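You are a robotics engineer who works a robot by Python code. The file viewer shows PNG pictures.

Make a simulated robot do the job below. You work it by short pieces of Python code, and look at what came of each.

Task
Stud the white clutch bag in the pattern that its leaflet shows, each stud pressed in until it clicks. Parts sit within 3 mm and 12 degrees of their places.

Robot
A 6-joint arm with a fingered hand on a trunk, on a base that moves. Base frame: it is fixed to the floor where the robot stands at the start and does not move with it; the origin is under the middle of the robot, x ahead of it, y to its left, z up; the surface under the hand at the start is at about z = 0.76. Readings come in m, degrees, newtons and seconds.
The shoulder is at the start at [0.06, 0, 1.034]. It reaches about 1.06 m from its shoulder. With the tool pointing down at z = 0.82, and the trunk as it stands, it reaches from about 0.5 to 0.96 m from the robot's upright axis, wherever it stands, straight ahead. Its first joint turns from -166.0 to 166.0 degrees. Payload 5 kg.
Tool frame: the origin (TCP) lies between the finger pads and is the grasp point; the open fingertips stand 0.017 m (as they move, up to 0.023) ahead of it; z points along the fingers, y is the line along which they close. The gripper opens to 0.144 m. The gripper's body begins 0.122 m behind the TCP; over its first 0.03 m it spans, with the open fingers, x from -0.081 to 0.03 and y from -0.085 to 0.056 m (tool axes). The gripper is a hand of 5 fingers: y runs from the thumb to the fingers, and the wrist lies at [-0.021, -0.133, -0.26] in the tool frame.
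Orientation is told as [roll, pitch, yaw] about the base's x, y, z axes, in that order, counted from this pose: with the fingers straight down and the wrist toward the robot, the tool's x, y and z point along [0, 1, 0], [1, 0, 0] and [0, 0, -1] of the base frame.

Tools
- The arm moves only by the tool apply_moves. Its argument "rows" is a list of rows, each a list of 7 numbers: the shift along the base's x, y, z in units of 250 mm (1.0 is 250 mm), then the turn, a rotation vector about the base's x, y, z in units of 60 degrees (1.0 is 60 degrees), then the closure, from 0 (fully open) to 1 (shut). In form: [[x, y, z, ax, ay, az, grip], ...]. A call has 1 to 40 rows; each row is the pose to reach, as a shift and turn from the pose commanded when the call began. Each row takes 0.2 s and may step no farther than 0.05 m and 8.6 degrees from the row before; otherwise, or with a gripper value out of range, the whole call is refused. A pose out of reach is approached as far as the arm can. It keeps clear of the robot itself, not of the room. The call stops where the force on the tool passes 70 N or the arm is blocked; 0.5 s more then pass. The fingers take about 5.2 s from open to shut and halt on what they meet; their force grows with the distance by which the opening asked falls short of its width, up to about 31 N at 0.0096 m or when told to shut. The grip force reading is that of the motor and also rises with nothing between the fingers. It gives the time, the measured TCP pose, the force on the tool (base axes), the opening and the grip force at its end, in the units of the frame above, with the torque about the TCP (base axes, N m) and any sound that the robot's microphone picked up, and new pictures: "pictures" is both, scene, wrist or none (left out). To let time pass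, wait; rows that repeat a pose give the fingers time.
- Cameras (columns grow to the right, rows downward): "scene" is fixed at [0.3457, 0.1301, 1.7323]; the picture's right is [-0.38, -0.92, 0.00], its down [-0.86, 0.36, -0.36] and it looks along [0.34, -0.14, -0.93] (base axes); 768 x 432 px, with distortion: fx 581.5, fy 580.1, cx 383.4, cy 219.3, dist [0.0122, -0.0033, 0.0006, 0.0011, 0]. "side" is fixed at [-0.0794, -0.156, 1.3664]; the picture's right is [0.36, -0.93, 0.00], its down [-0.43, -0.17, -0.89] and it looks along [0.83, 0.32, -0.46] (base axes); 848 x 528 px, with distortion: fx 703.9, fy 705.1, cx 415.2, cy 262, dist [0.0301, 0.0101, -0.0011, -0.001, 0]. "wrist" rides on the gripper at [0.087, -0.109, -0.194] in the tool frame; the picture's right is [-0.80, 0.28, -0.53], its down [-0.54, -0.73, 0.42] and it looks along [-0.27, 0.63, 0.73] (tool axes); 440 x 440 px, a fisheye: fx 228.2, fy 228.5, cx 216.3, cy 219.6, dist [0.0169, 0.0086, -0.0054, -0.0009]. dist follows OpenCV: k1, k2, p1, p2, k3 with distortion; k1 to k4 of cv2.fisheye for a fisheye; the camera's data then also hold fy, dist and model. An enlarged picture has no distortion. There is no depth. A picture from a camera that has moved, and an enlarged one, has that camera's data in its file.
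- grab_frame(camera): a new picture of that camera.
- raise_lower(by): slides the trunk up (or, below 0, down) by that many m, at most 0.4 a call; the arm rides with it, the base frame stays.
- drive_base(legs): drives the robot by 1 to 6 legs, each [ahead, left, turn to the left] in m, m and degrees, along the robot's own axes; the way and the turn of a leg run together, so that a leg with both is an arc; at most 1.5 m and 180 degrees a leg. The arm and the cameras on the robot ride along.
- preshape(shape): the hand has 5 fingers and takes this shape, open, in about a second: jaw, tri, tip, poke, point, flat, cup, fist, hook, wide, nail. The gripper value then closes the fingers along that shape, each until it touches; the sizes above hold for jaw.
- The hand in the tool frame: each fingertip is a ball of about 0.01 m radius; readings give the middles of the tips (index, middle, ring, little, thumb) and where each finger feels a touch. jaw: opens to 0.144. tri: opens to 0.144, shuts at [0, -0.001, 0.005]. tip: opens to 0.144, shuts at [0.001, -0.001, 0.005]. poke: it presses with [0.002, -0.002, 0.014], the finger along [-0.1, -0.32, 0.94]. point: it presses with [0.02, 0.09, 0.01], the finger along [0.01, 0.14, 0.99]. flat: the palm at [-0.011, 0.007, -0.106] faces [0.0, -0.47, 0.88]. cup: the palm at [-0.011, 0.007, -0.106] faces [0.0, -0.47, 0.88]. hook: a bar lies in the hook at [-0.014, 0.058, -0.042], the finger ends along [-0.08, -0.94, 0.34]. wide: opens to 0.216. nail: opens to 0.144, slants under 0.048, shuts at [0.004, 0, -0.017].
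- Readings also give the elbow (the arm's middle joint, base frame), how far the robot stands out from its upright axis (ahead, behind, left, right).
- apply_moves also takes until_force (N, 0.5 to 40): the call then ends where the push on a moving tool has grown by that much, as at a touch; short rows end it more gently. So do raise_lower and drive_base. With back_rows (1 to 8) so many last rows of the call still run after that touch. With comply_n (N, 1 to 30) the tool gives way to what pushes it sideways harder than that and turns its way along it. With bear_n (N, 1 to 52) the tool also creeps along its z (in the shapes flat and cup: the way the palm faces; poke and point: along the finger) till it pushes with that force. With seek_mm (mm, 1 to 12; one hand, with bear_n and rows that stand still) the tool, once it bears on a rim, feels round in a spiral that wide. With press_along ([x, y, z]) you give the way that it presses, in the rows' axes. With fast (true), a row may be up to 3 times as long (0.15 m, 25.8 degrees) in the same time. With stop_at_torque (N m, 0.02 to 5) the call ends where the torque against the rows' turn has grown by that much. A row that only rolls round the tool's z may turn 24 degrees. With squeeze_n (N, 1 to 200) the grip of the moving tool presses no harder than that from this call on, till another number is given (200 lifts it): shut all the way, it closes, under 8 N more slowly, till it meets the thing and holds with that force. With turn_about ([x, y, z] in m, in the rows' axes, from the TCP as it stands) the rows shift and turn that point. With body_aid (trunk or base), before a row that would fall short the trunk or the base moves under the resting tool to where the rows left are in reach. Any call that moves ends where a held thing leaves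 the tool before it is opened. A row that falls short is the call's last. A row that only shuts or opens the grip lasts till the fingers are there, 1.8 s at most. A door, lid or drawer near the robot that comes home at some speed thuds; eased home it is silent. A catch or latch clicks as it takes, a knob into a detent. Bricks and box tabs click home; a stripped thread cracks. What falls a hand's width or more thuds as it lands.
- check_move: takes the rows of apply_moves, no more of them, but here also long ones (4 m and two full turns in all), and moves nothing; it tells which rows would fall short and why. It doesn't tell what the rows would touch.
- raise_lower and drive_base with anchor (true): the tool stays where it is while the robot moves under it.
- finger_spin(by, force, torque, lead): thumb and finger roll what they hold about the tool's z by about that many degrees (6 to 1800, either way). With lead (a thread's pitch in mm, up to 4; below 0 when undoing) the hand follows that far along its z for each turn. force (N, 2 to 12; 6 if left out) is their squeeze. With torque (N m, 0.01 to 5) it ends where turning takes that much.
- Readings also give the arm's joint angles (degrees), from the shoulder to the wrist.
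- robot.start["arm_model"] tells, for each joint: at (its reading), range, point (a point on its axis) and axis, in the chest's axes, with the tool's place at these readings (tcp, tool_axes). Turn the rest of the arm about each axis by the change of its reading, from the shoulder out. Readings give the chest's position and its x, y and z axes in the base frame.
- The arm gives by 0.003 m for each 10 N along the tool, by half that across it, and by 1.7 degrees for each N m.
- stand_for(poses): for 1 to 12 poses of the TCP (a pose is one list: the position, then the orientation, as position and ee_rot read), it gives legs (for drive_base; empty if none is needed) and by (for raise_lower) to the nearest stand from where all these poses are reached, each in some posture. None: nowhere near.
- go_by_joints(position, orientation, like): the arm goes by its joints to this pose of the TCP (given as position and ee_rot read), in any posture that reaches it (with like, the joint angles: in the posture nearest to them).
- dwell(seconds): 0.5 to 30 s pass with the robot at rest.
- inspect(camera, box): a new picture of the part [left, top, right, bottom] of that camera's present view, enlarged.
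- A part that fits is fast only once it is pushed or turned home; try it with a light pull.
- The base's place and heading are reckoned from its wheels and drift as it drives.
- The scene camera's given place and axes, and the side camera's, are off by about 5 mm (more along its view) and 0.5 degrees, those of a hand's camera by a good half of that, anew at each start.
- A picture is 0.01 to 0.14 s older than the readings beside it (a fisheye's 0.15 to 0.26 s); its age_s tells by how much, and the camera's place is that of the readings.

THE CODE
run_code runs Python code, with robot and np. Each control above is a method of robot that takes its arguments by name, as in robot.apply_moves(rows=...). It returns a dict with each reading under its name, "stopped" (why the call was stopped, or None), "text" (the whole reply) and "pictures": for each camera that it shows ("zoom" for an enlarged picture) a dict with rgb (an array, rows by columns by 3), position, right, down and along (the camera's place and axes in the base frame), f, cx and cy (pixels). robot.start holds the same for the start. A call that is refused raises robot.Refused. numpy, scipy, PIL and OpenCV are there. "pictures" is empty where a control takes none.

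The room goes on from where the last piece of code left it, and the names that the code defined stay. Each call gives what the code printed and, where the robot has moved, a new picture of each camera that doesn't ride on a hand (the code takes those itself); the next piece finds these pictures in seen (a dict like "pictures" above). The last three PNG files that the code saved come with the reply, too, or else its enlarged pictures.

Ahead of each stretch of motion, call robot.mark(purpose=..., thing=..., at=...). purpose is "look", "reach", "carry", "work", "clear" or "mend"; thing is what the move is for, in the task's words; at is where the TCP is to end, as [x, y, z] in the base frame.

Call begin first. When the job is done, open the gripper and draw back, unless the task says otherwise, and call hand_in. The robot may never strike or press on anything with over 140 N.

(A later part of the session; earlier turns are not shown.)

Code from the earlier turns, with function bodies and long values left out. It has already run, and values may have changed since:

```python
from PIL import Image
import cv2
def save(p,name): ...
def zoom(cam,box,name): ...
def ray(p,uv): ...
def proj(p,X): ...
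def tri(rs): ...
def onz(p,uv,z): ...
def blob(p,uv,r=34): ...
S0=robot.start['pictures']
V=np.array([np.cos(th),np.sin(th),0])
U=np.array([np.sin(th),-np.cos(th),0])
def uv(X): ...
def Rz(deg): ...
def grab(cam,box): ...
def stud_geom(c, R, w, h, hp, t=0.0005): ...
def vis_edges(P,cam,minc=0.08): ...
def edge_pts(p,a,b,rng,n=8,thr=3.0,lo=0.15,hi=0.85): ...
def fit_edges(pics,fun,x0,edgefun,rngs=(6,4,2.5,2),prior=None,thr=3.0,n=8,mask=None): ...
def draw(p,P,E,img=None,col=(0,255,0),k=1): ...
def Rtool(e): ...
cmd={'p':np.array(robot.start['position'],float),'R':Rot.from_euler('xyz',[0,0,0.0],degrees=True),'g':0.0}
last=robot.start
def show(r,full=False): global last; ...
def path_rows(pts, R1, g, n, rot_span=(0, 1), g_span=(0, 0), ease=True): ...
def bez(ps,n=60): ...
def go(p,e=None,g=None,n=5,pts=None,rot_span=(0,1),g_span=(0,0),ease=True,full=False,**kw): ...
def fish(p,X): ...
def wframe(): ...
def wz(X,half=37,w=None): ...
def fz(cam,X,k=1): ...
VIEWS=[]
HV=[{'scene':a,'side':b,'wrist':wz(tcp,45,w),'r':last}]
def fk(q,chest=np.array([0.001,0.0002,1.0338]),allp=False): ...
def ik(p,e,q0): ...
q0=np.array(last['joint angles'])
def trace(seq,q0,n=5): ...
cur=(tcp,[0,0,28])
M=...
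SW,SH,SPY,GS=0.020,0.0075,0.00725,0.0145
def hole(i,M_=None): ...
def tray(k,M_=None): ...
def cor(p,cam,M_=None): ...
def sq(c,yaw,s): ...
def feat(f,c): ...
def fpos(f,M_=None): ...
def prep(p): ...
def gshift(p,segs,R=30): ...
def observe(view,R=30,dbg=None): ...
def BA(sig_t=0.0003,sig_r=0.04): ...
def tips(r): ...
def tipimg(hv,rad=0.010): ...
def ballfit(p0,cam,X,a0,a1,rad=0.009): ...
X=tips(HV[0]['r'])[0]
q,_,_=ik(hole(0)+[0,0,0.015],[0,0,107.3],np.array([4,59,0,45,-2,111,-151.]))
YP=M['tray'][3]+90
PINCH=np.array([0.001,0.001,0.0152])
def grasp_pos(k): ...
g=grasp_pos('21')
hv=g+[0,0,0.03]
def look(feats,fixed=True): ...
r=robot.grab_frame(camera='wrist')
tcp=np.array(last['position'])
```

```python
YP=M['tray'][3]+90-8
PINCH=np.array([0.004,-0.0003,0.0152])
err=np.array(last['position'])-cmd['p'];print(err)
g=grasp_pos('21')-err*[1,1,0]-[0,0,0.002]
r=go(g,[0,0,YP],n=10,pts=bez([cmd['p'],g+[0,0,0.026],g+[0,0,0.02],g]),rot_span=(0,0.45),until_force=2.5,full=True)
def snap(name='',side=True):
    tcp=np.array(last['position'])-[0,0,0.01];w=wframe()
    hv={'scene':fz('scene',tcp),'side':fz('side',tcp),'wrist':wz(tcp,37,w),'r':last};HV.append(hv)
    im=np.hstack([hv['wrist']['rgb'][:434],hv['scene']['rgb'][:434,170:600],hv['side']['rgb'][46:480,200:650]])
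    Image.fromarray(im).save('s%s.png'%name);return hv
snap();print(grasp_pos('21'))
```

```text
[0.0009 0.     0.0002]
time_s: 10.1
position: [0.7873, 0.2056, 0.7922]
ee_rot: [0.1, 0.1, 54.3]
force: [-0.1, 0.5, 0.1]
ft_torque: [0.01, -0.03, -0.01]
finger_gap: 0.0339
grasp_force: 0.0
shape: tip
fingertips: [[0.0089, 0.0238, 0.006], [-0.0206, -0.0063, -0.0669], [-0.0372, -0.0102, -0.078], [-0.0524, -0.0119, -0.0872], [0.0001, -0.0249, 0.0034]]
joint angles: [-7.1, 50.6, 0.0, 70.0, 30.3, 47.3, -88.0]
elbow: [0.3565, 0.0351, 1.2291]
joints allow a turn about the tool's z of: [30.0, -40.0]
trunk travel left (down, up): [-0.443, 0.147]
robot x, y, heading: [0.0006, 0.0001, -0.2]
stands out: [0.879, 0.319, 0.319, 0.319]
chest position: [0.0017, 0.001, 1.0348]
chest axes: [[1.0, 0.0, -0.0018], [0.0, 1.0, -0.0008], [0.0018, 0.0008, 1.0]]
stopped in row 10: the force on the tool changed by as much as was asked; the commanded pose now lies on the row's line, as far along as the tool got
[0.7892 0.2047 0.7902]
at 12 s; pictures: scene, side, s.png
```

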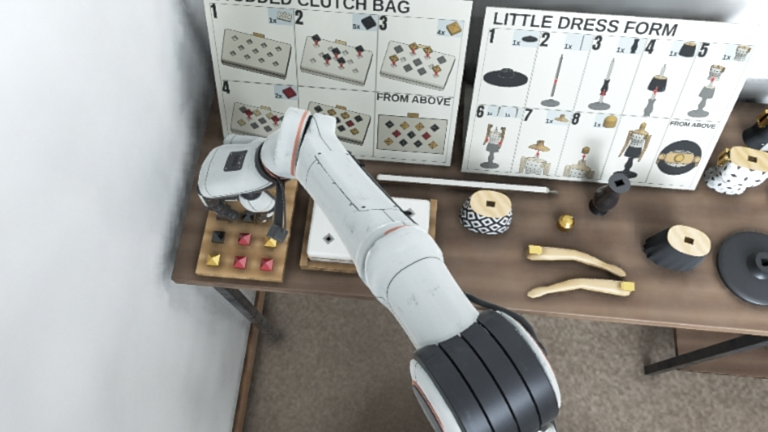

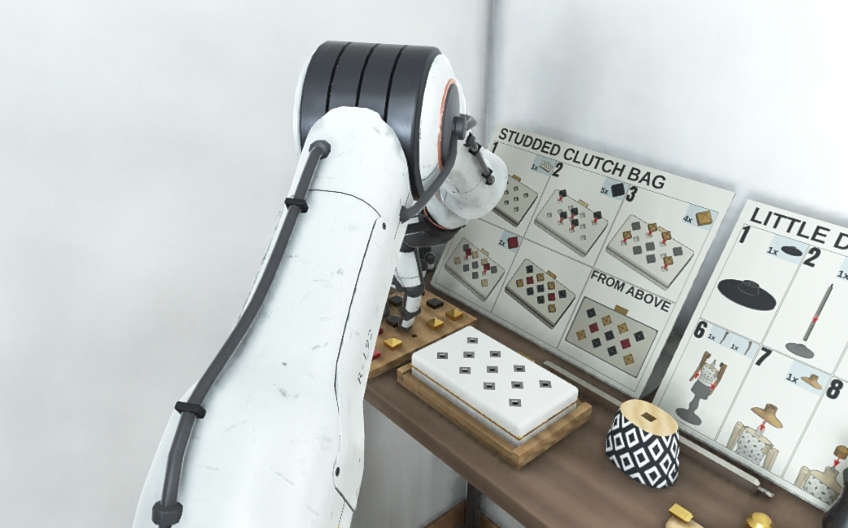

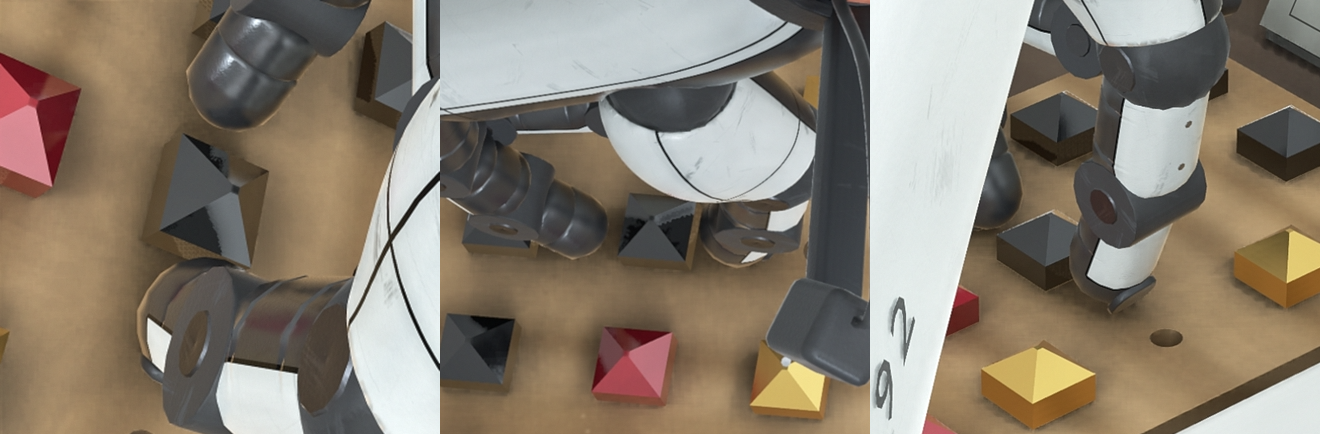

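```python
look([tray('21'),tray('31'),tray('32'),tray('40'),tray('42')],fixed=False)
BA()
def ball3(hv,X0,arcs,rad):
    pics=[];allts=[]
    for cam,(a0,a1) in arcs.items():
        prep(hv[cam]);p=cor(hv[cam],cam);pics.append(p);allts.append(np.radians(np.linspace(a0,a1,12)))
    def fun(x):
        P=[]
        for p,ts in zip(pics,allts):
            o=x[:3]-p['position'];o/=np.linalg.norm(o);a=p['right']-o*(o@p['right']);a/=np.linalg.norm(a);b=np.cross(o,a)
            P.append(x[:3]+x[3]*(np.outer(np.cos(ts),a)+np.outer(np.sin(ts),b)))
        return np.vstack(P)
    def ef(P,c):
        k=[i for i,p in enumerate(pics) if p['position'] is c][0];return [(12*k+i,12*k+i+1) for i in range(11)]
    x,m,ob=fit_edges(pics,fun,np.r_[X0,rad],ef,rngs=(6,4,2),n=2,thr=2)
    ims=[]
    for p in pics:
        im=draw(p,fun(x),ef(None,p['position']),k=2);q=(proj(p,x[:3])*2).astype(int);im=np.pad(im,((200,200),(200,200),(0,0)));ims.append(im[q[1]:q[1]+400,q[0]:q[0]+400])
    r=hv['r'];print('ball',x[:3],'r',x[3]*1000,'tool',(x[:3]-r['position'])@Rtool(r['ee_rot'])*1000,m)
    return np.hstack(ims)
hv=HV[-1];T=np.array([[0.009,0.0225,0.0046],[0.0003,-0.0247,0.004]])@Rtool(last['ee_rot']).T+last['position']
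a=ball3(hv,T[0],{'wrist':(40,200),'scene':(-50,110),'side':(0,110)},0.009)
b=ball3(hv,T[1],{'wrist':(160,260),'scene':(90,200),'side':(110,190)},0.011)
Image.fromarray(np.vstack([a,b])).save('a.png')
```

```text
wrist [('21', 0.26), ('31', 0.28), ('32', 0.44), ('40', 0.26), ('42', 0.25)]
wrist 27 rms px 0.12 [ 0.08 -0.04  0.15] [-0.02  0.02 -0.03]
scene 36 rms px 0.12  
side 23 rms px 0.07  
wrist 25 rms px 0.16 [-0.23 -0.17 -0.32] [ 0.04 -0.05  0.03]
wrist 2 rms px 0.17 [ 0.18 -0.24 -0.06] [ 0.02  0.01 -0.01]
wrist 5 rms px 0.13 [-0.02  0.58  0.21] [-0.04  0.01  0.01]
bag [  0.67692   0.02119   0.81099 -27.59978   0.04397   0.02897] +- [0.0008 0.0004 0.001  0.0875 0.0001 0.    ]
tray [  0.78551   0.20698   0.77526 -27.59662   0.04598   0.04199] +- [0.0008 0.0006 0.001  0.0906 0.0001 0.0001]
scene [-0.00014  0.00316  0.00229  0.00368 -0.00197  0.00078] +- [0.0014 0.0014 0.0011 0.0015 0.0016 0.0014]
side [ 0.00331 -0.00114  0.00412  0.00313  0.0048  -0.0071 ] +- [0.0012 0.0008 0.001  0.0006 0.0014 0.001 ]
wrist [ 0.00097 -0.00058 -0.00066 -0.00101 -0.00527  0.00025] +- [0.0005 0.0005 0.0009 0.0012 0.001  0.0013]
ball [0.7938 0.2287 0.7867] r 9.182046286367529 tool [ 8.2038 22.5159  5.4538] 0.2724947790984573
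ball [0.7728 0.1853 0.7889] r 10.980665340037508 tool [ -0.0806 -24.8833   3.3465] 0.8357194007102999
at 17 s; pictures: a.png
```

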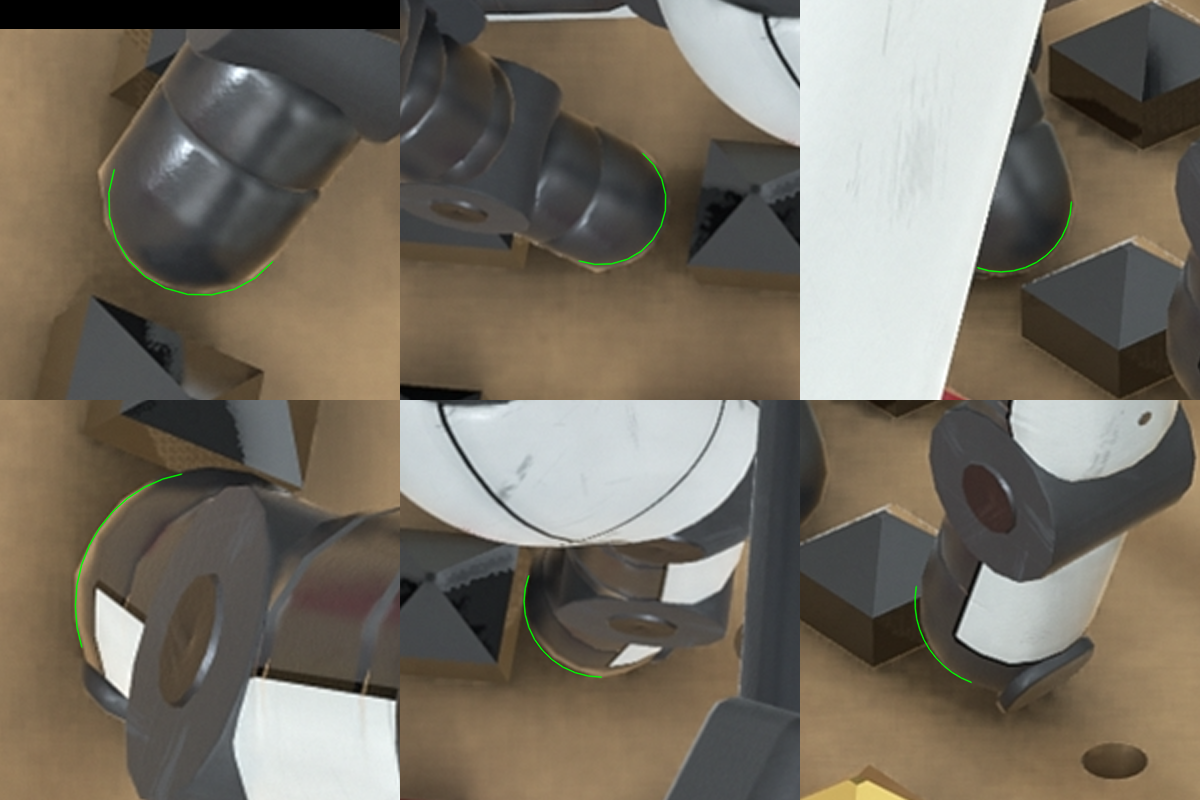

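```python
r=go(cmd['p'],g=1.0,n=1,squeeze_n=5,bear_n=3,full=True)
hv=snap()
```

```text
time_s: 24.4
position: [0.7878, 0.2044, 0.7926]
ee_rot: [0.1, 0.1, 54.4]
force: [-3.5, -3.7, 3.0]
ft_torque: [0.02, 0.0, 0.03]
finger_gap: 0.0327
grasp_force: 5.1
shape: tip
fingertips: [[0.0014, 0.0308, 0.0036], [-0.0198, -0.0044, -0.0811], [-0.0359, -0.0073, -0.0912], [-0.0547, -0.0091, -0.0976], [0.0002, -0.0136, 0.003]]
touch: [[0.0058, 0.0388, 0.0112], -, -, -, [0.0011, -0.0062, 0.0091]]
joint angles: [-7.0, 50.6, 0.0, 69.9, 30.2, 47.5, -88.0]
elbow: [0.3565, 0.0351, 1.2291]
joints allow a turn about the tool's z of: [30.0, -40.0]
trunk travel left (down, up): [-0.443, 0.147]
robot x, y, heading: [0.0006, 0.0001, -0.2]
stands out: [0.879, 0.319, 0.319, 0.319]
chest position: [0.0014, 0.0008, 1.0348]
chest axes: [[1.0, 0.0, -0.0014], [0.0, 1.0, -0.0006], [0.0014, 0.0006, 1.0]]
at 27 s; pictures: scene, side, s.png
```

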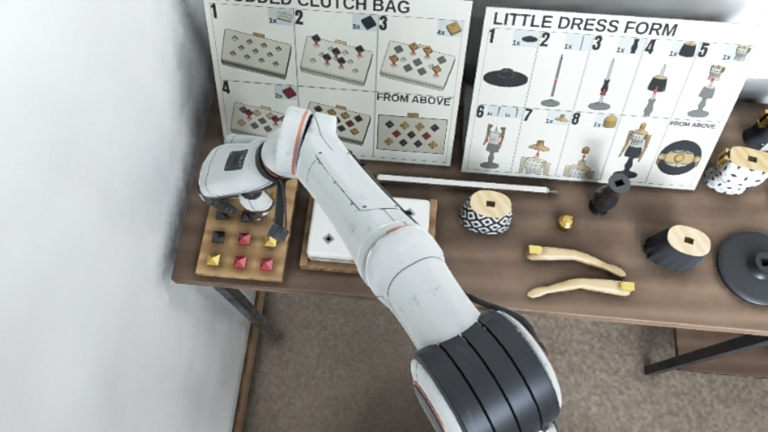

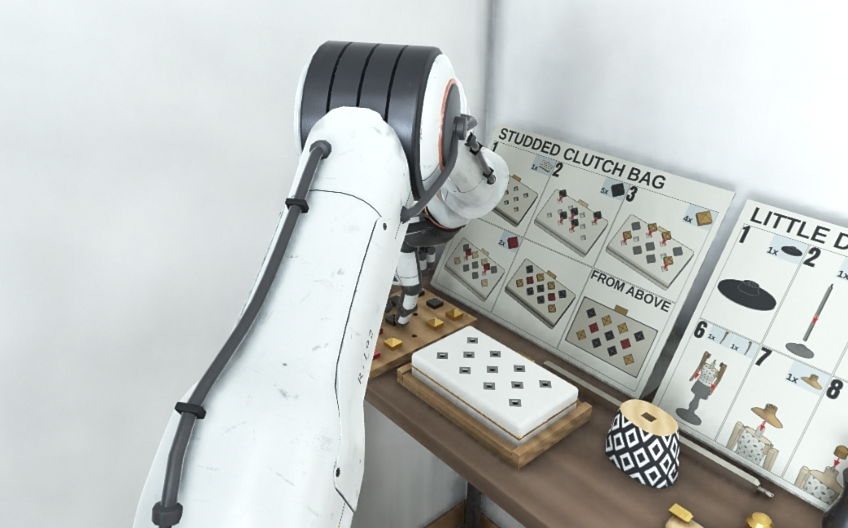

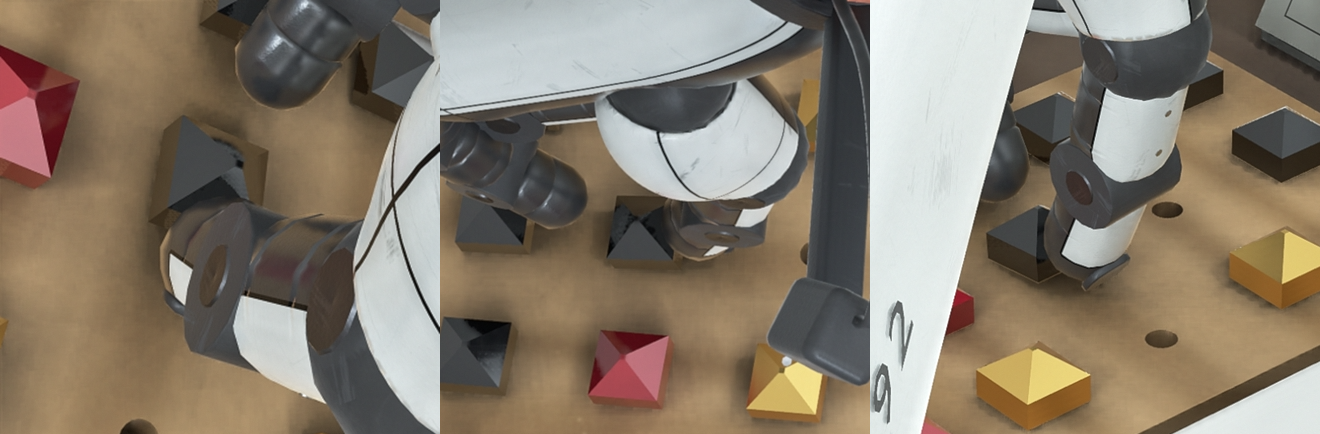

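```python
tcp=np.array(last['position'])
save(wz(tcp+Rtool(last['ee_rot'])@[0,0.03,-0.04],65),'w.png')
save(fz('scene',tcp+[0,0,0.05],1.2),'a.png')
save(fz('side',tcp+[0,0,0.05],1.5),'b.png')
def check(cam,pics):
    v={'cam':cam,'pics':pics};observe(v,12)
    for p0,f,q,m in v['obs']:
        c=fpos(f);d=onz(cor(p0,cam),q,c[2])-c;print(f,np.round([d@U*1000,d@V*1000],2),end='; ')
    print()
check('scene',[fz('scene',tray('31'))])
```

```text
scene [('30', 0.24), ('31', 0.23), ('32', 0.24), ('40', 0.01), ('41', 0.24), ('42', 0.24)]
30 [ 0.01 -0.01]; 31 [-0.02  0.01]; 32 [-0.05 -0.04]; 40 [-0.02  0.07]; 41 [-0.04  0.07]; 42 [-0.05  0.04];
at 32 s; pictures: w.png, a.png, b.png
```

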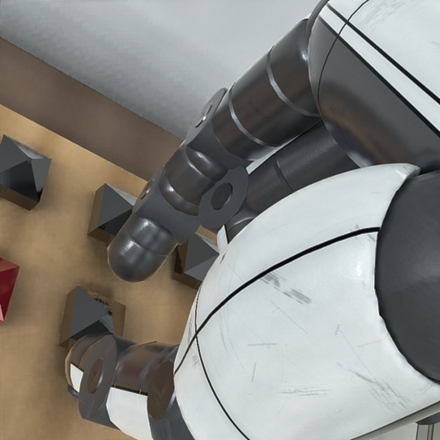

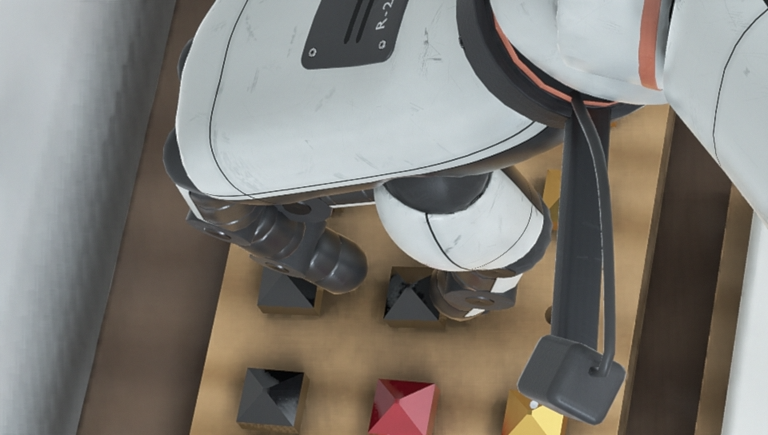

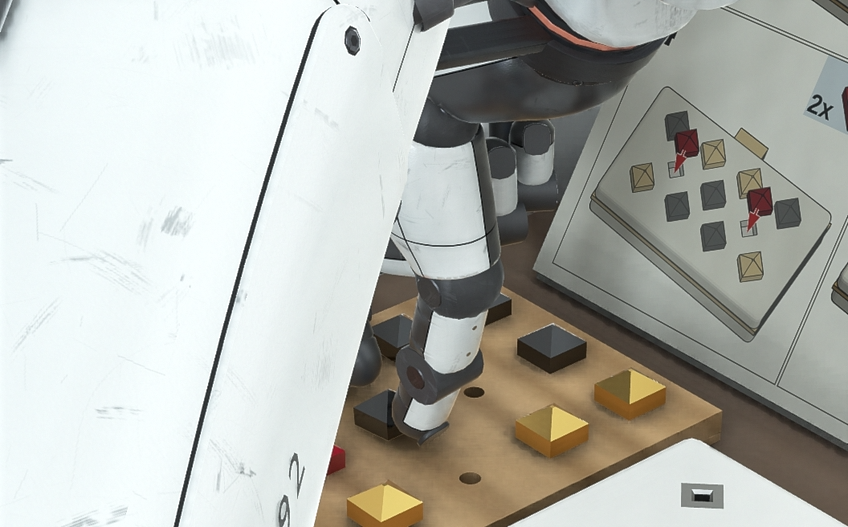

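```python
robot.mark(purpose='mend',thing='black stud',at=[0.7873,0.2056,0.7930])
r=go(cmd['p']+[0,0,0.0012],g=0.815,n=4,full=True)
hv=snap()
```

```text
time_s: 38.6
position: [0.7884, 0.2032, 0.7941]
ee_rot: [0.2, 0.1, 54.3]
force: [-1.8, -3.0, 2.4]
ft_torque: [-0.03, 0.01, 0.02]
finger_gap: 0.0326
grasp_force: 5.5
shape: tip
fingertips: [[0.0006, 0.0314, 0.0047], [-0.0187, -0.0045, -0.0815], [-0.0359, -0.0073, -0.0912], [-0.0536, -0.0093, -0.0986], [0.0001, -0.0132, 0.0025]]
touch: [[0.005, 0.0387, 0.0119], -, -, -, [0.0005, -0.0044, 0.0089]]
joint angles: [-7.0, 50.5, 0.0, 70.0, 30.1, 47.6, -88.0]
elbow: [0.3548, 0.0344, 1.2297]
joints allow a turn about the tool's z of: [30.0, -40.0]
trunk travel left (down, up): [-0.443, 0.147]
robot x, y, heading: [0.0006, 0.0001, -0.2]
stands out: [0.879, 0.319, 0.319, 0.319]
chest position: [0.0015, 0.0008, 1.0348]
chest axes: [[1.0, 0.0, -0.0015], [0.0, 1.0, -0.0006], [0.0015, 0.0006, 1.0]]
at 39 s; pictures: scene, side, s.png
```

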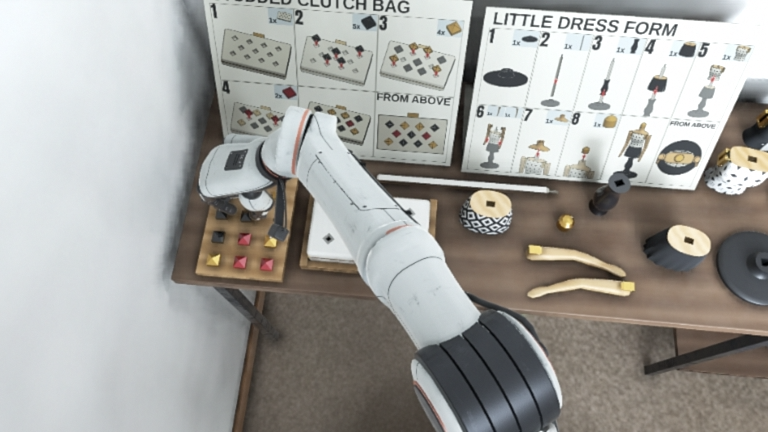

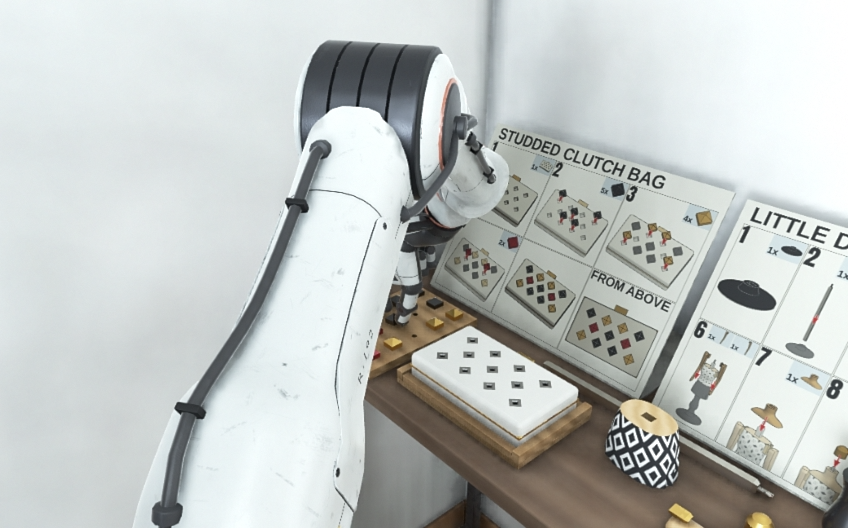

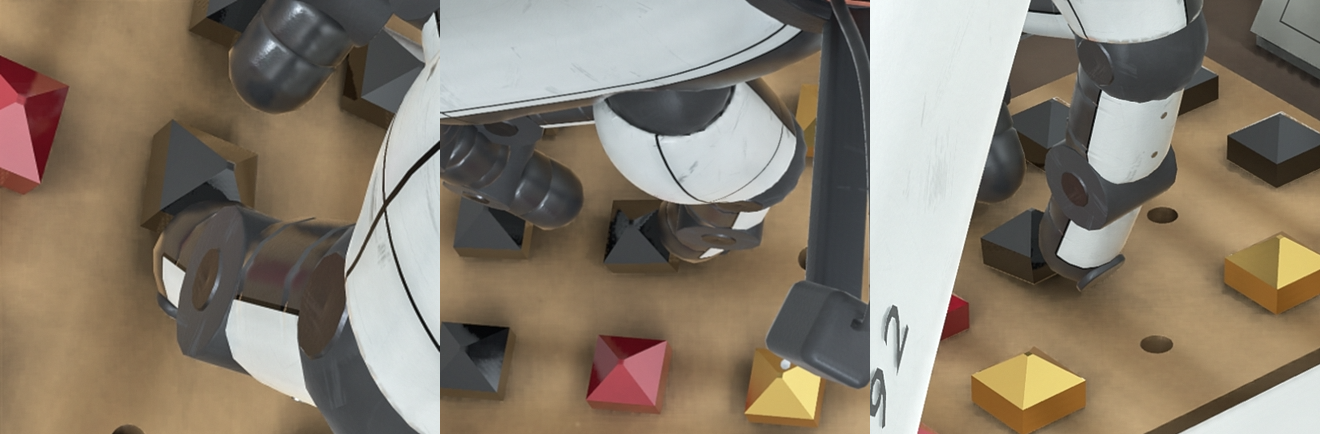

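```python
r=go(cmd['p']+[0,0,0.012],g=0.74,n=5,full=True)
hv=snap()
```

```text
time_s: 40.1
position: [0.7883, 0.2051, 0.8052]
ee_rot: [0.1, 0.1, 54.4]
force: [0.1, 0.4, 0.0]
ft_torque: [0.0, 0.01, 0.01]
finger_gap: 0.0432
grasp_force: 0.0
shape: tip
fingertips: [[0.0012, 0.0362, 0.0061], [-0.02, -0.0098, -0.0733], [-0.0365, -0.01, -0.0793], [-0.0523, -0.0122, -0.0869], [-0.0006, -0.0302, 0.0044]]
joint angles: [-7.1, 49.6, 0.0, 69.7, 29.0, 48.4, -87.0]
elbow: [0.3529, 0.038, 1.233]
joints allow a turn about the tool's z of: [30.0, -40.0]
trunk travel left (down, up): [-0.443, 0.147]
robot x, y, heading: [0.0006, 0.0001, -0.2]
stands out: [0.88, 0.319, 0.319, 0.319]
chest position: [0.0018, 0.0011, 1.0348]
chest axes: [[1.0, 0.0001, -0.0018], [-0.0001, 1.0, -0.0008], [0.0018, 0.0008, 1.0]]
at 40 s; pictures: scene, side, s.png
```

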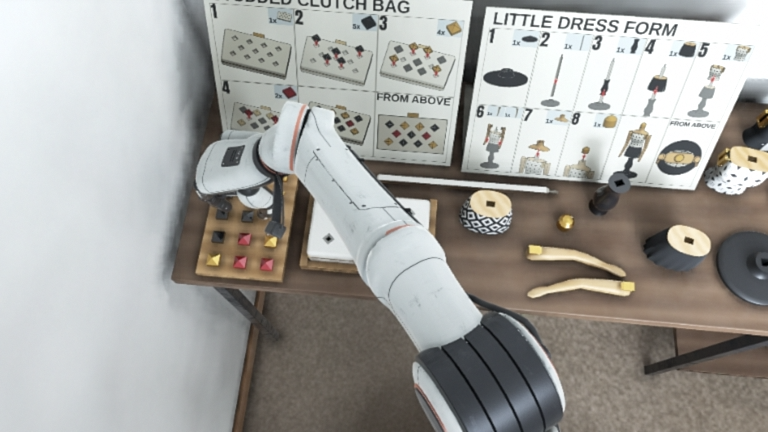

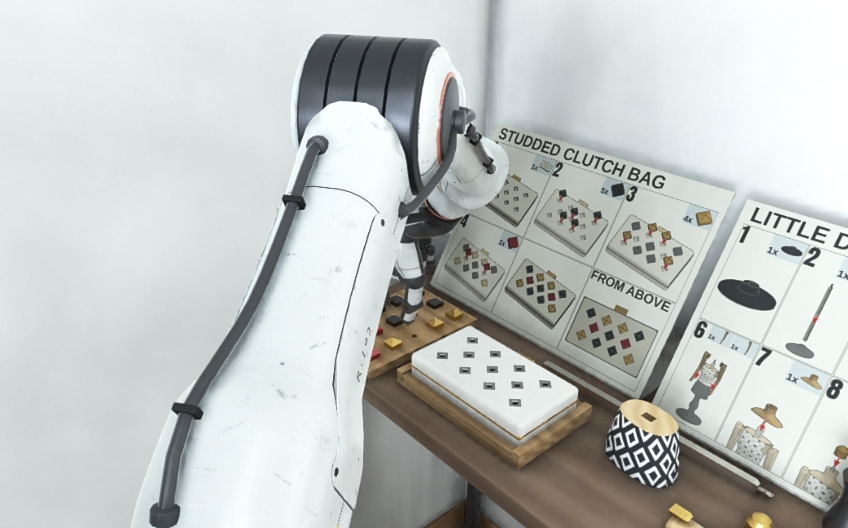

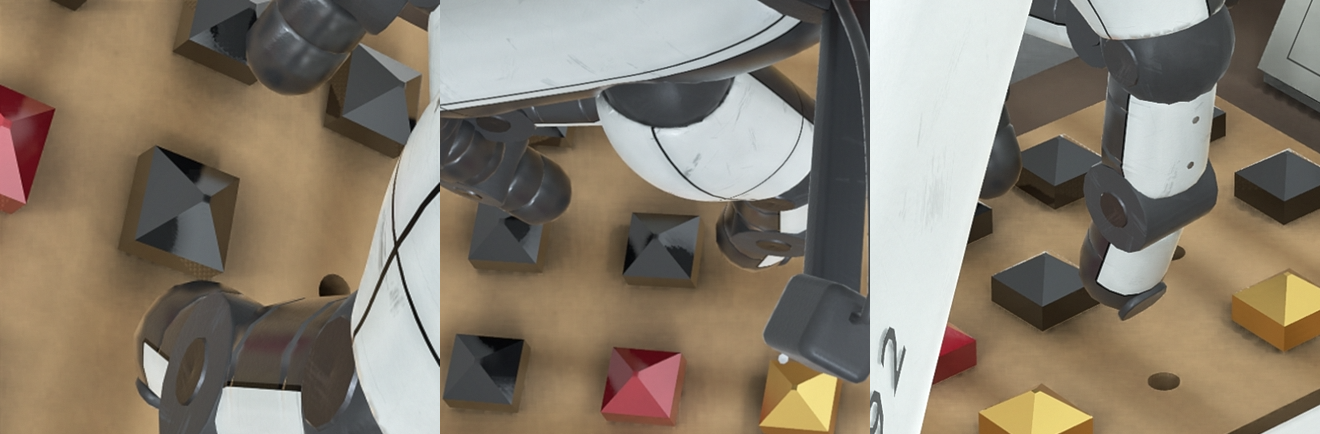

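```python
r=go(cmd['p'],g=0.865,n=1,full=True)
hv=snap()
```

```text
time_s: 44.0
position: [0.7883, 0.2051, 0.8051]
ee_rot: [0.1, 0.1, 54.3]
force: [-0.5, 0.0, -0.3]
mean force: [0.05, 0.01, 0.06]
ft_torque: [0.01, 0.0, 0.02]
finger_gap: 0.0288
grasp_force: 4.8
shape: tip
fingertips: [[0.0037, 0.0239, 0.0053], [-0.0186, -0.0037, -0.0809], [-0.0352, -0.0065, -0.0906], [-0.0531, -0.0077, -0.0981], [-0.0003, -0.015, 0.0027]]
joint angles: [-7.1, 49.6, 0.0, 69.7, 29.0, 48.4, -87.0]
elbow: [0.3529, 0.038, 1.233]
joints allow a turn about the tool's z of: [30.0, -40.0]
trunk travel left (down, up): [-0.443, 0.147]
robot x, y, heading: [0.0006, 0.0001, -0.2]
stands out: [0.88, 0.319, 0.319, 0.319]
chest position: [0.0017, 0.001, 1.0348]
chest axes: [[1.0, 0.0, -0.0018], [0.0, 1.0, -0.0008], [0.0018, 0.0008, 1.0]]
at 46 s; pictures: scene, side, s.png
```

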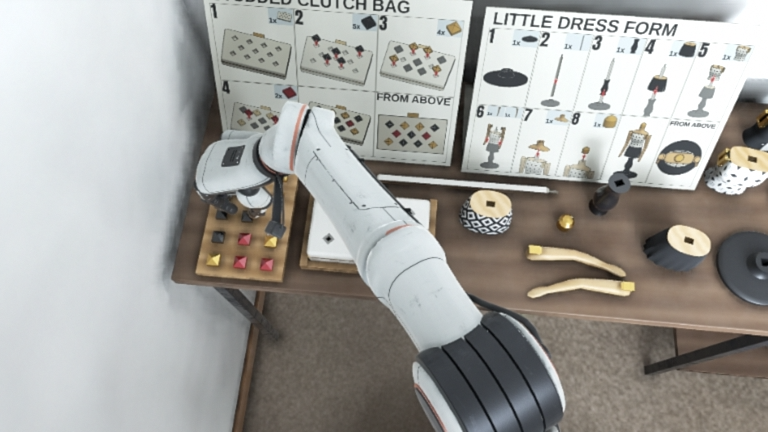

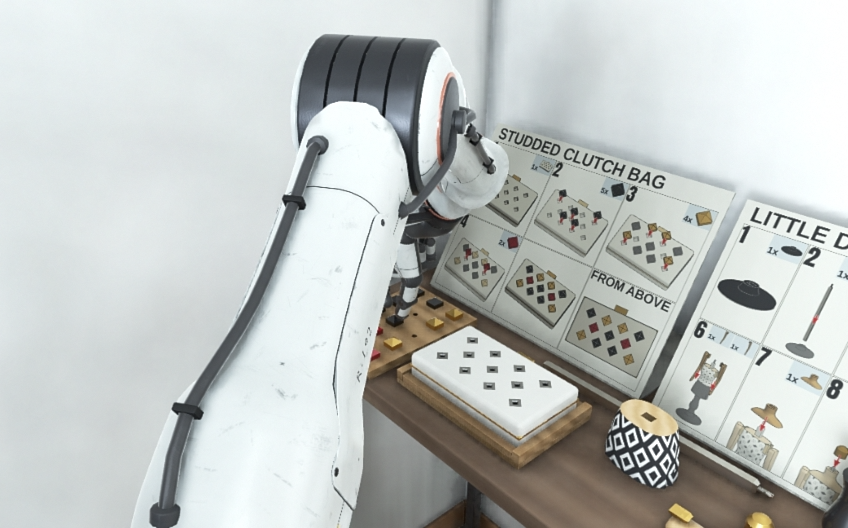

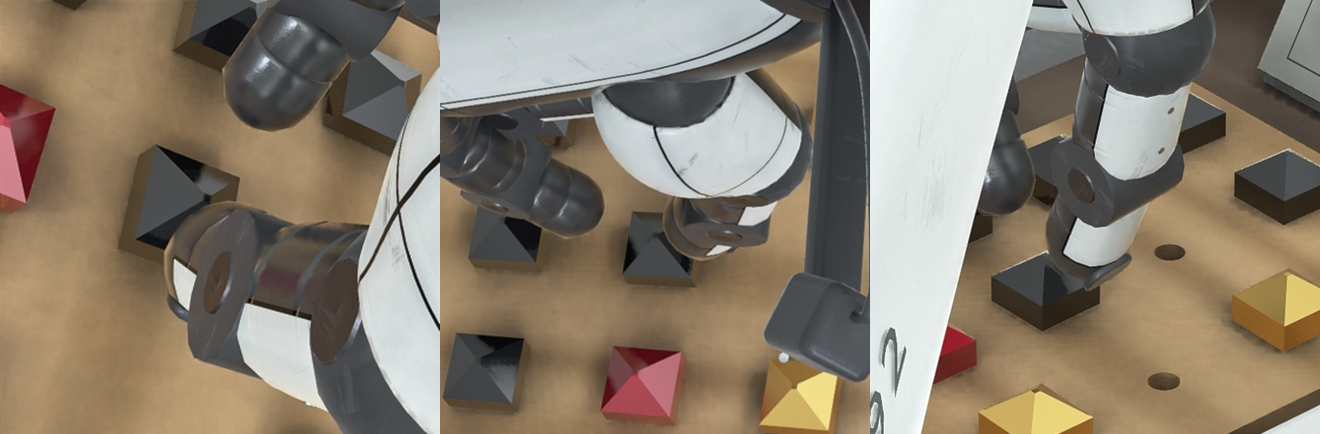

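```python
tcp=np.array(last['position']);Rt=Rtool(last['ee_rot'])
def gam(im,g=0.55): return (255*(im/255.)**g).astype(np.uint8)
X=tcp+Rt@[-0.005,0.045,-0.035]
Image.fromarray(gam(cv2.resize(wz(X,37)['rgb'],None,fx=2,fy=2))).save('w.png')
Image.fromarray(gam(fz('scene',X,0.5)['rgb'])).save('a.png')
```

```text
at 50 s; pictures: w.png, a.png
```

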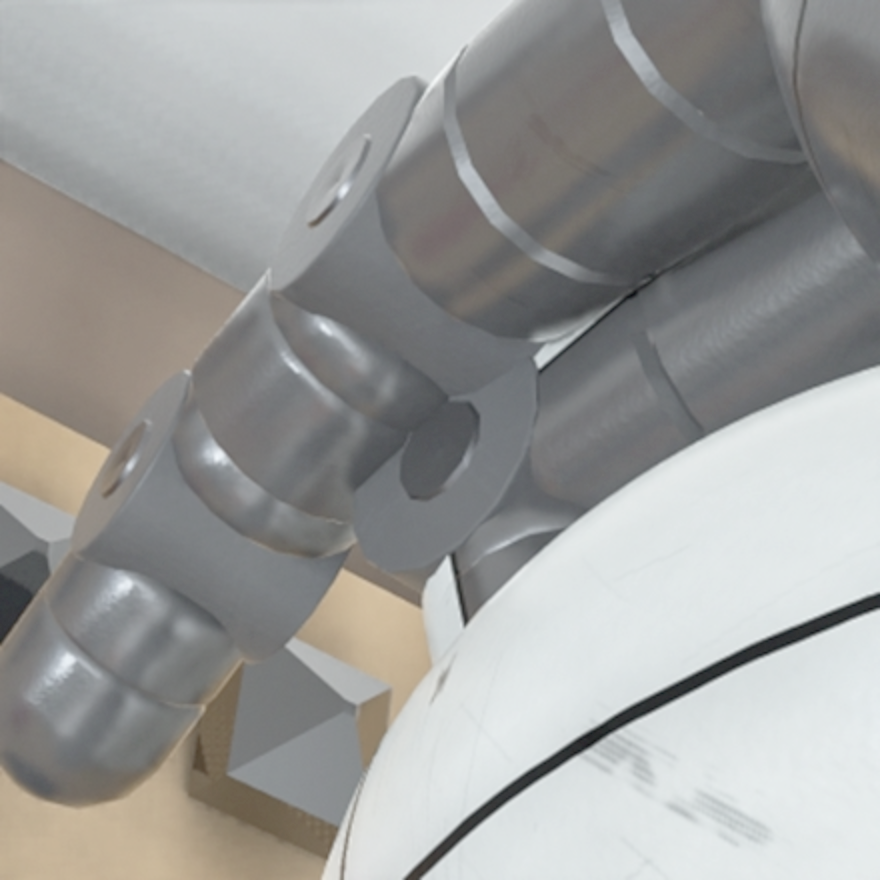

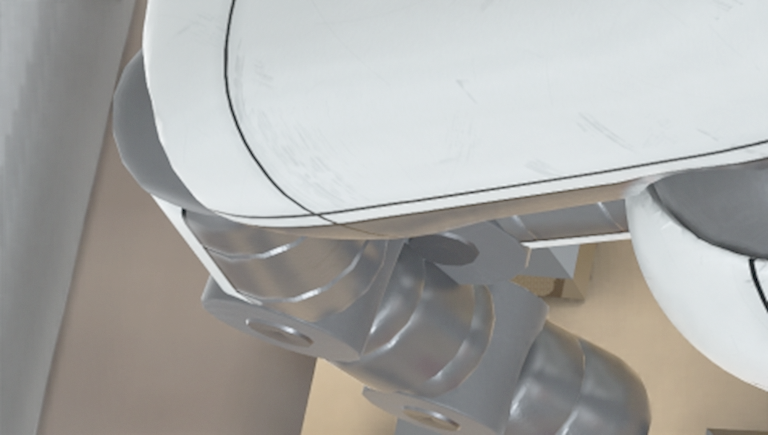

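```python
r=go(cmd['p']+[0,0,0.027],[0,0,M['tray'][3]+90],g=0.7,n=4)
show(robot.preshape(shape='tri'),True);cmd['g']=0
```

```text
t 53.2 p [0.787, 0.2044, 0.831] rot [-0.2, 0.3, 62.1] F [0.5, 0.4, -0.2] gap 0.0479 gf 0.1 tips [0.0051, 0.0347, 0.0065] [0.0, -0.0327, 0.0038] | cmd [0.7878 0.2044 0.8328] ["joints allow a turn about the tool's z of: [30.0, -30.0]"]
time_s: 54.1
position: [0.7872, 0.2044, 0.8309]
ee_rot: [-0.2, 0.3, 62.1]
force: [-0.2, 0.0, 0.5]
ft_torque: [0.02, 0.02, 0.0]
finger_gap: 0.135
grasp_force: 0.1
shape: tri
fingertips: [[0.0148, 0.0807, 0.005], [-0.0174, 0.0752, 0.0064], [-0.0368, -0.0098, -0.0788], [-0.0523, -0.012, -0.0871], [-0.0002, -0.0818, 0.0029]]
joint angles: [-6.4, 50.4, 0.0, 64.2, 24.5, 58.4, -93.7]
elbow: [0.3532, 0.0332, 1.2307]
trunk travel left (down, up): [-0.443, 0.147]
robot x, y, heading: [0.0006, 0.0001, -0.2]
stands out: [0.881, 0.319, 0.319, 0.319]
chest position: [0.0018, 0.001, 1.0348]
chest axes: [[1.0, 0.0, -0.0018], [0.0, 1.0, -0.0008], [0.0018, 0.0008, 1.0]]
at 54 s; pictures: scene, side
```

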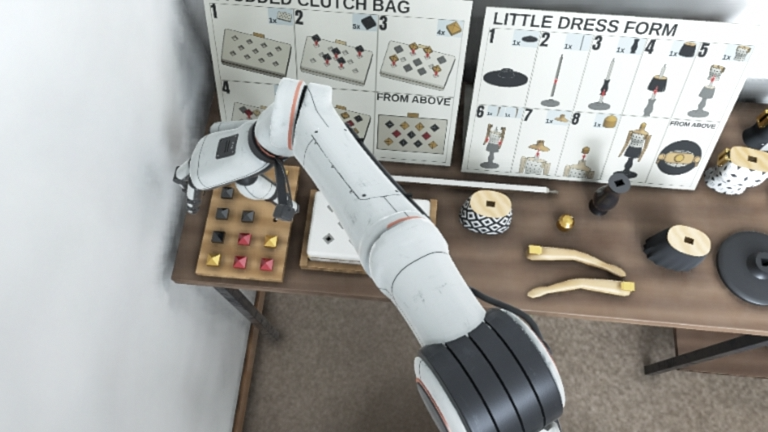

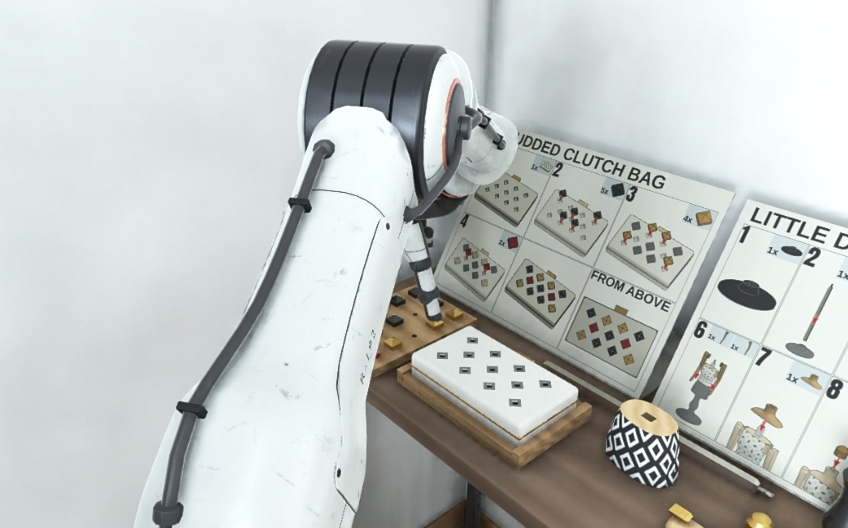

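```python
YP=M['tray'][3]+90
PINCH=np.array([0.0,0.0,0.0175])
g=grasp_pos('21')
robot.mark(purpose='reach',thing='black stud',at=list(map(float,g)))
cmd['p']=np.array(last['position'])
r=go(g+[0,0,0.024],g=0.82,n=18,squeeze_n=200,full=True)
hv=snap()
```

```text
time_s: 59.9
position: [0.7863, 0.2072, 0.8185]
ee_rot: [-0.2, 0.3, 62.1]
force: [0.6, 0.6, -0.1]
ft_torque: [-0.01, 0.02, -0.01]
finger_gap: 0.0264
grasp_force: 0.0
shape: tri
fingertips: [[0.0121, 0.0228, 0.0053], [-0.0131, 0.0232, 0.0049], [-0.0358, -0.0104, -0.0778], [-0.0521, -0.0105, -0.0881], [-0.0006, -0.0238, 0.0048]]
joint angles: [-6.7, 51.2, 0.0, 64.8, 25.7, 57.0, -94.2]
elbow: [0.357, 0.0341, 1.2254]
joints allow a turn about the tool's z of: [30.0, -30.0]
trunk travel left (down, up): [-0.443, 0.147]
robot x, y, heading: [0.0006, 0.0001, -0.2]
stands out: [0.88, 0.319, 0.319, 0.319]
chest position: [0.0018, 0.001, 1.0348]
chest axes: [[1.0, 0.0, -0.0018], [0.0, 1.0, -0.0008], [0.0018, 0.0008, 1.0]]
at 60 s; pictures: scene, side, s.png
```

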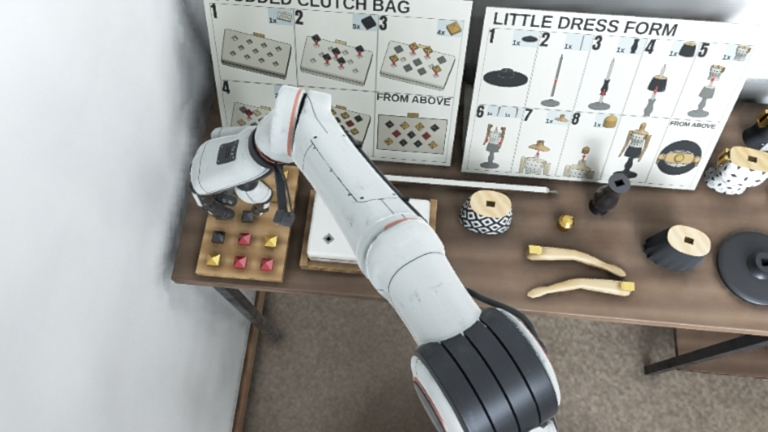

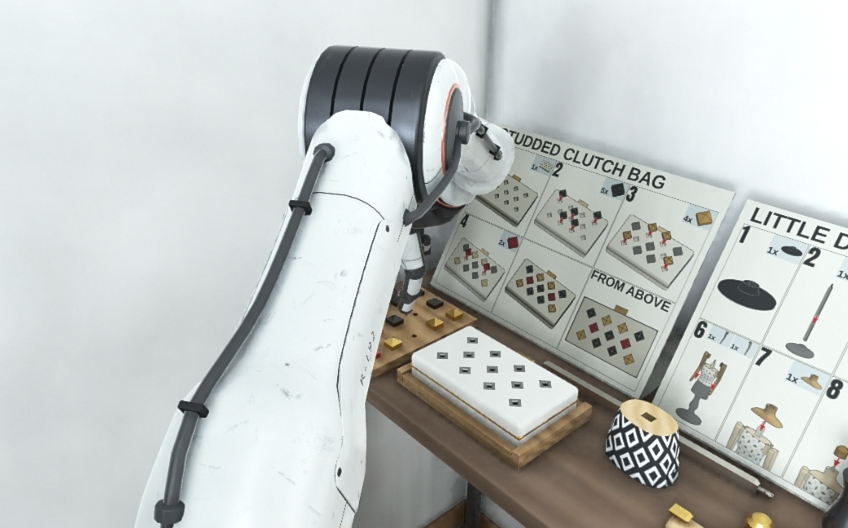

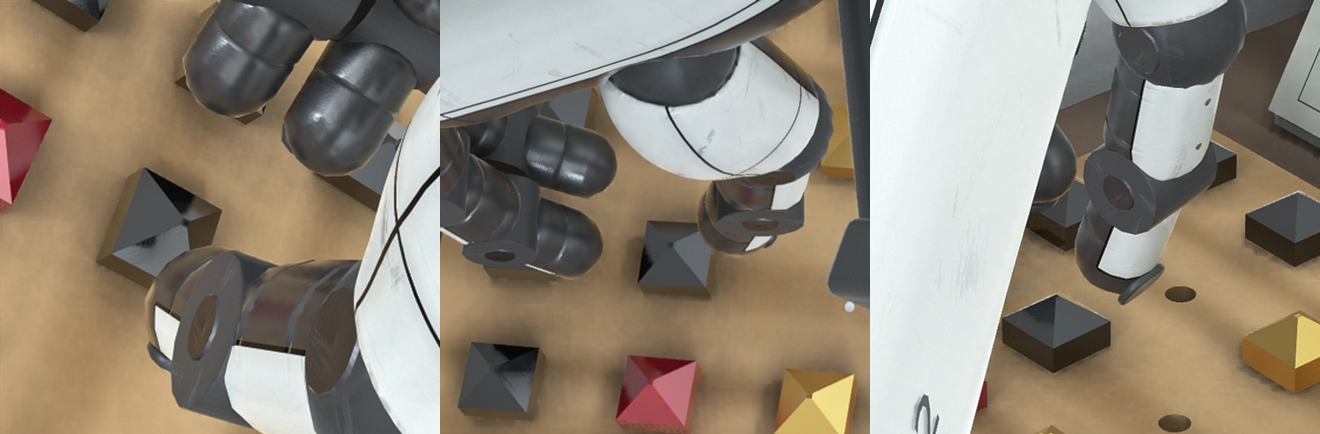

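```python
def stud_in_tray(k,p0,cam='wrist'):
    prep(p0);p=cor(p0,cam);c=tray(k);P,ef=feat(k,c);q=proj(p,P)
    sh=gshift(p,[(q[i],q[j]) for i,j in ef(P,p['position'])],16);c=onz(p,proj(p,c)+sh,c[2])
    fun=lambda x:stud_geom(np.r_[x[:2],c[2]],Rz(x[2]),SW,SH,SPY)
    x,m,ob=fit_edges([p],fun,[c[0],c[1],M['tray'][3]],ef)
    print('stud',k,x,'off',((x[:2]-tray(k)[:2])*1000).round(2),round(m,2))
    return np.r_[x[:2],c[2]],x[2],draw(p,fun(x),ef(fun(x),p['position']))
c,yaw,im=stud_in_tray('21',hv['wrist']);stud_in_tray('21',hv['scene'],'scene')
PINCH=np.array([-0.0005,0.0,0.0172])
g=c-Rtool([0,0,YP])@PINCH;print(g)
cmd['p']=np.array(last['position'])
r=go(g,n=7,pts=bez([cmd['p'],g+[0,0,0.018],g]),until_force=3,full=True)
hv=snap()
```

```text
stud 21 [  0.788    0.2093 -25.7286] off [2.51 2.31] 0.25
stud 21 [  0.7867   0.2082 -25.6238] off [1.18 1.22] 0.24
[0.7876 0.2095 0.7925]
time_s: 61.6
position: [0.7885, 0.2092, 0.7925]
ee_rot: [-0.1, 0.3, 62.1]
force: [0.4, 1.3, 0.1]
ft_torque: [0.04, 0.0, 0.01]
finger_gap: 0.0264
grasp_force: 0.1
shape: tri
fingertips: [[0.0121, 0.0228, 0.0053], [-0.0131, 0.0232, 0.0049], [-0.0358, -0.0104, -0.0778], [-0.0521, -0.0105, -0.0881], [-0.0006, -0.0238, 0.0048]]
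joint angles: [-6.8, 53.5, 0.0, 64.6, 27.5, 55.0, -95.4]
elbow: [0.3651, 0.0373, 1.2143]
joints allow a turn about the tool's z of: [30.0, -30.0]
trunk travel left (down, up): [-0.443, 0.147]
robot x, y, heading: [0.0006, 0.0001, -0.2]
stands out: [0.882, 0.319, 0.319, 0.319]
chest position: [0.0018, 0.001, 1.0348]
chest axes: [[1.0, 0.0, -0.0019], [0.0, 1.0, -0.0008], [0.0019, 0.0008, 1.0]]
at 62 s; pictures: scene, side, s.png
```

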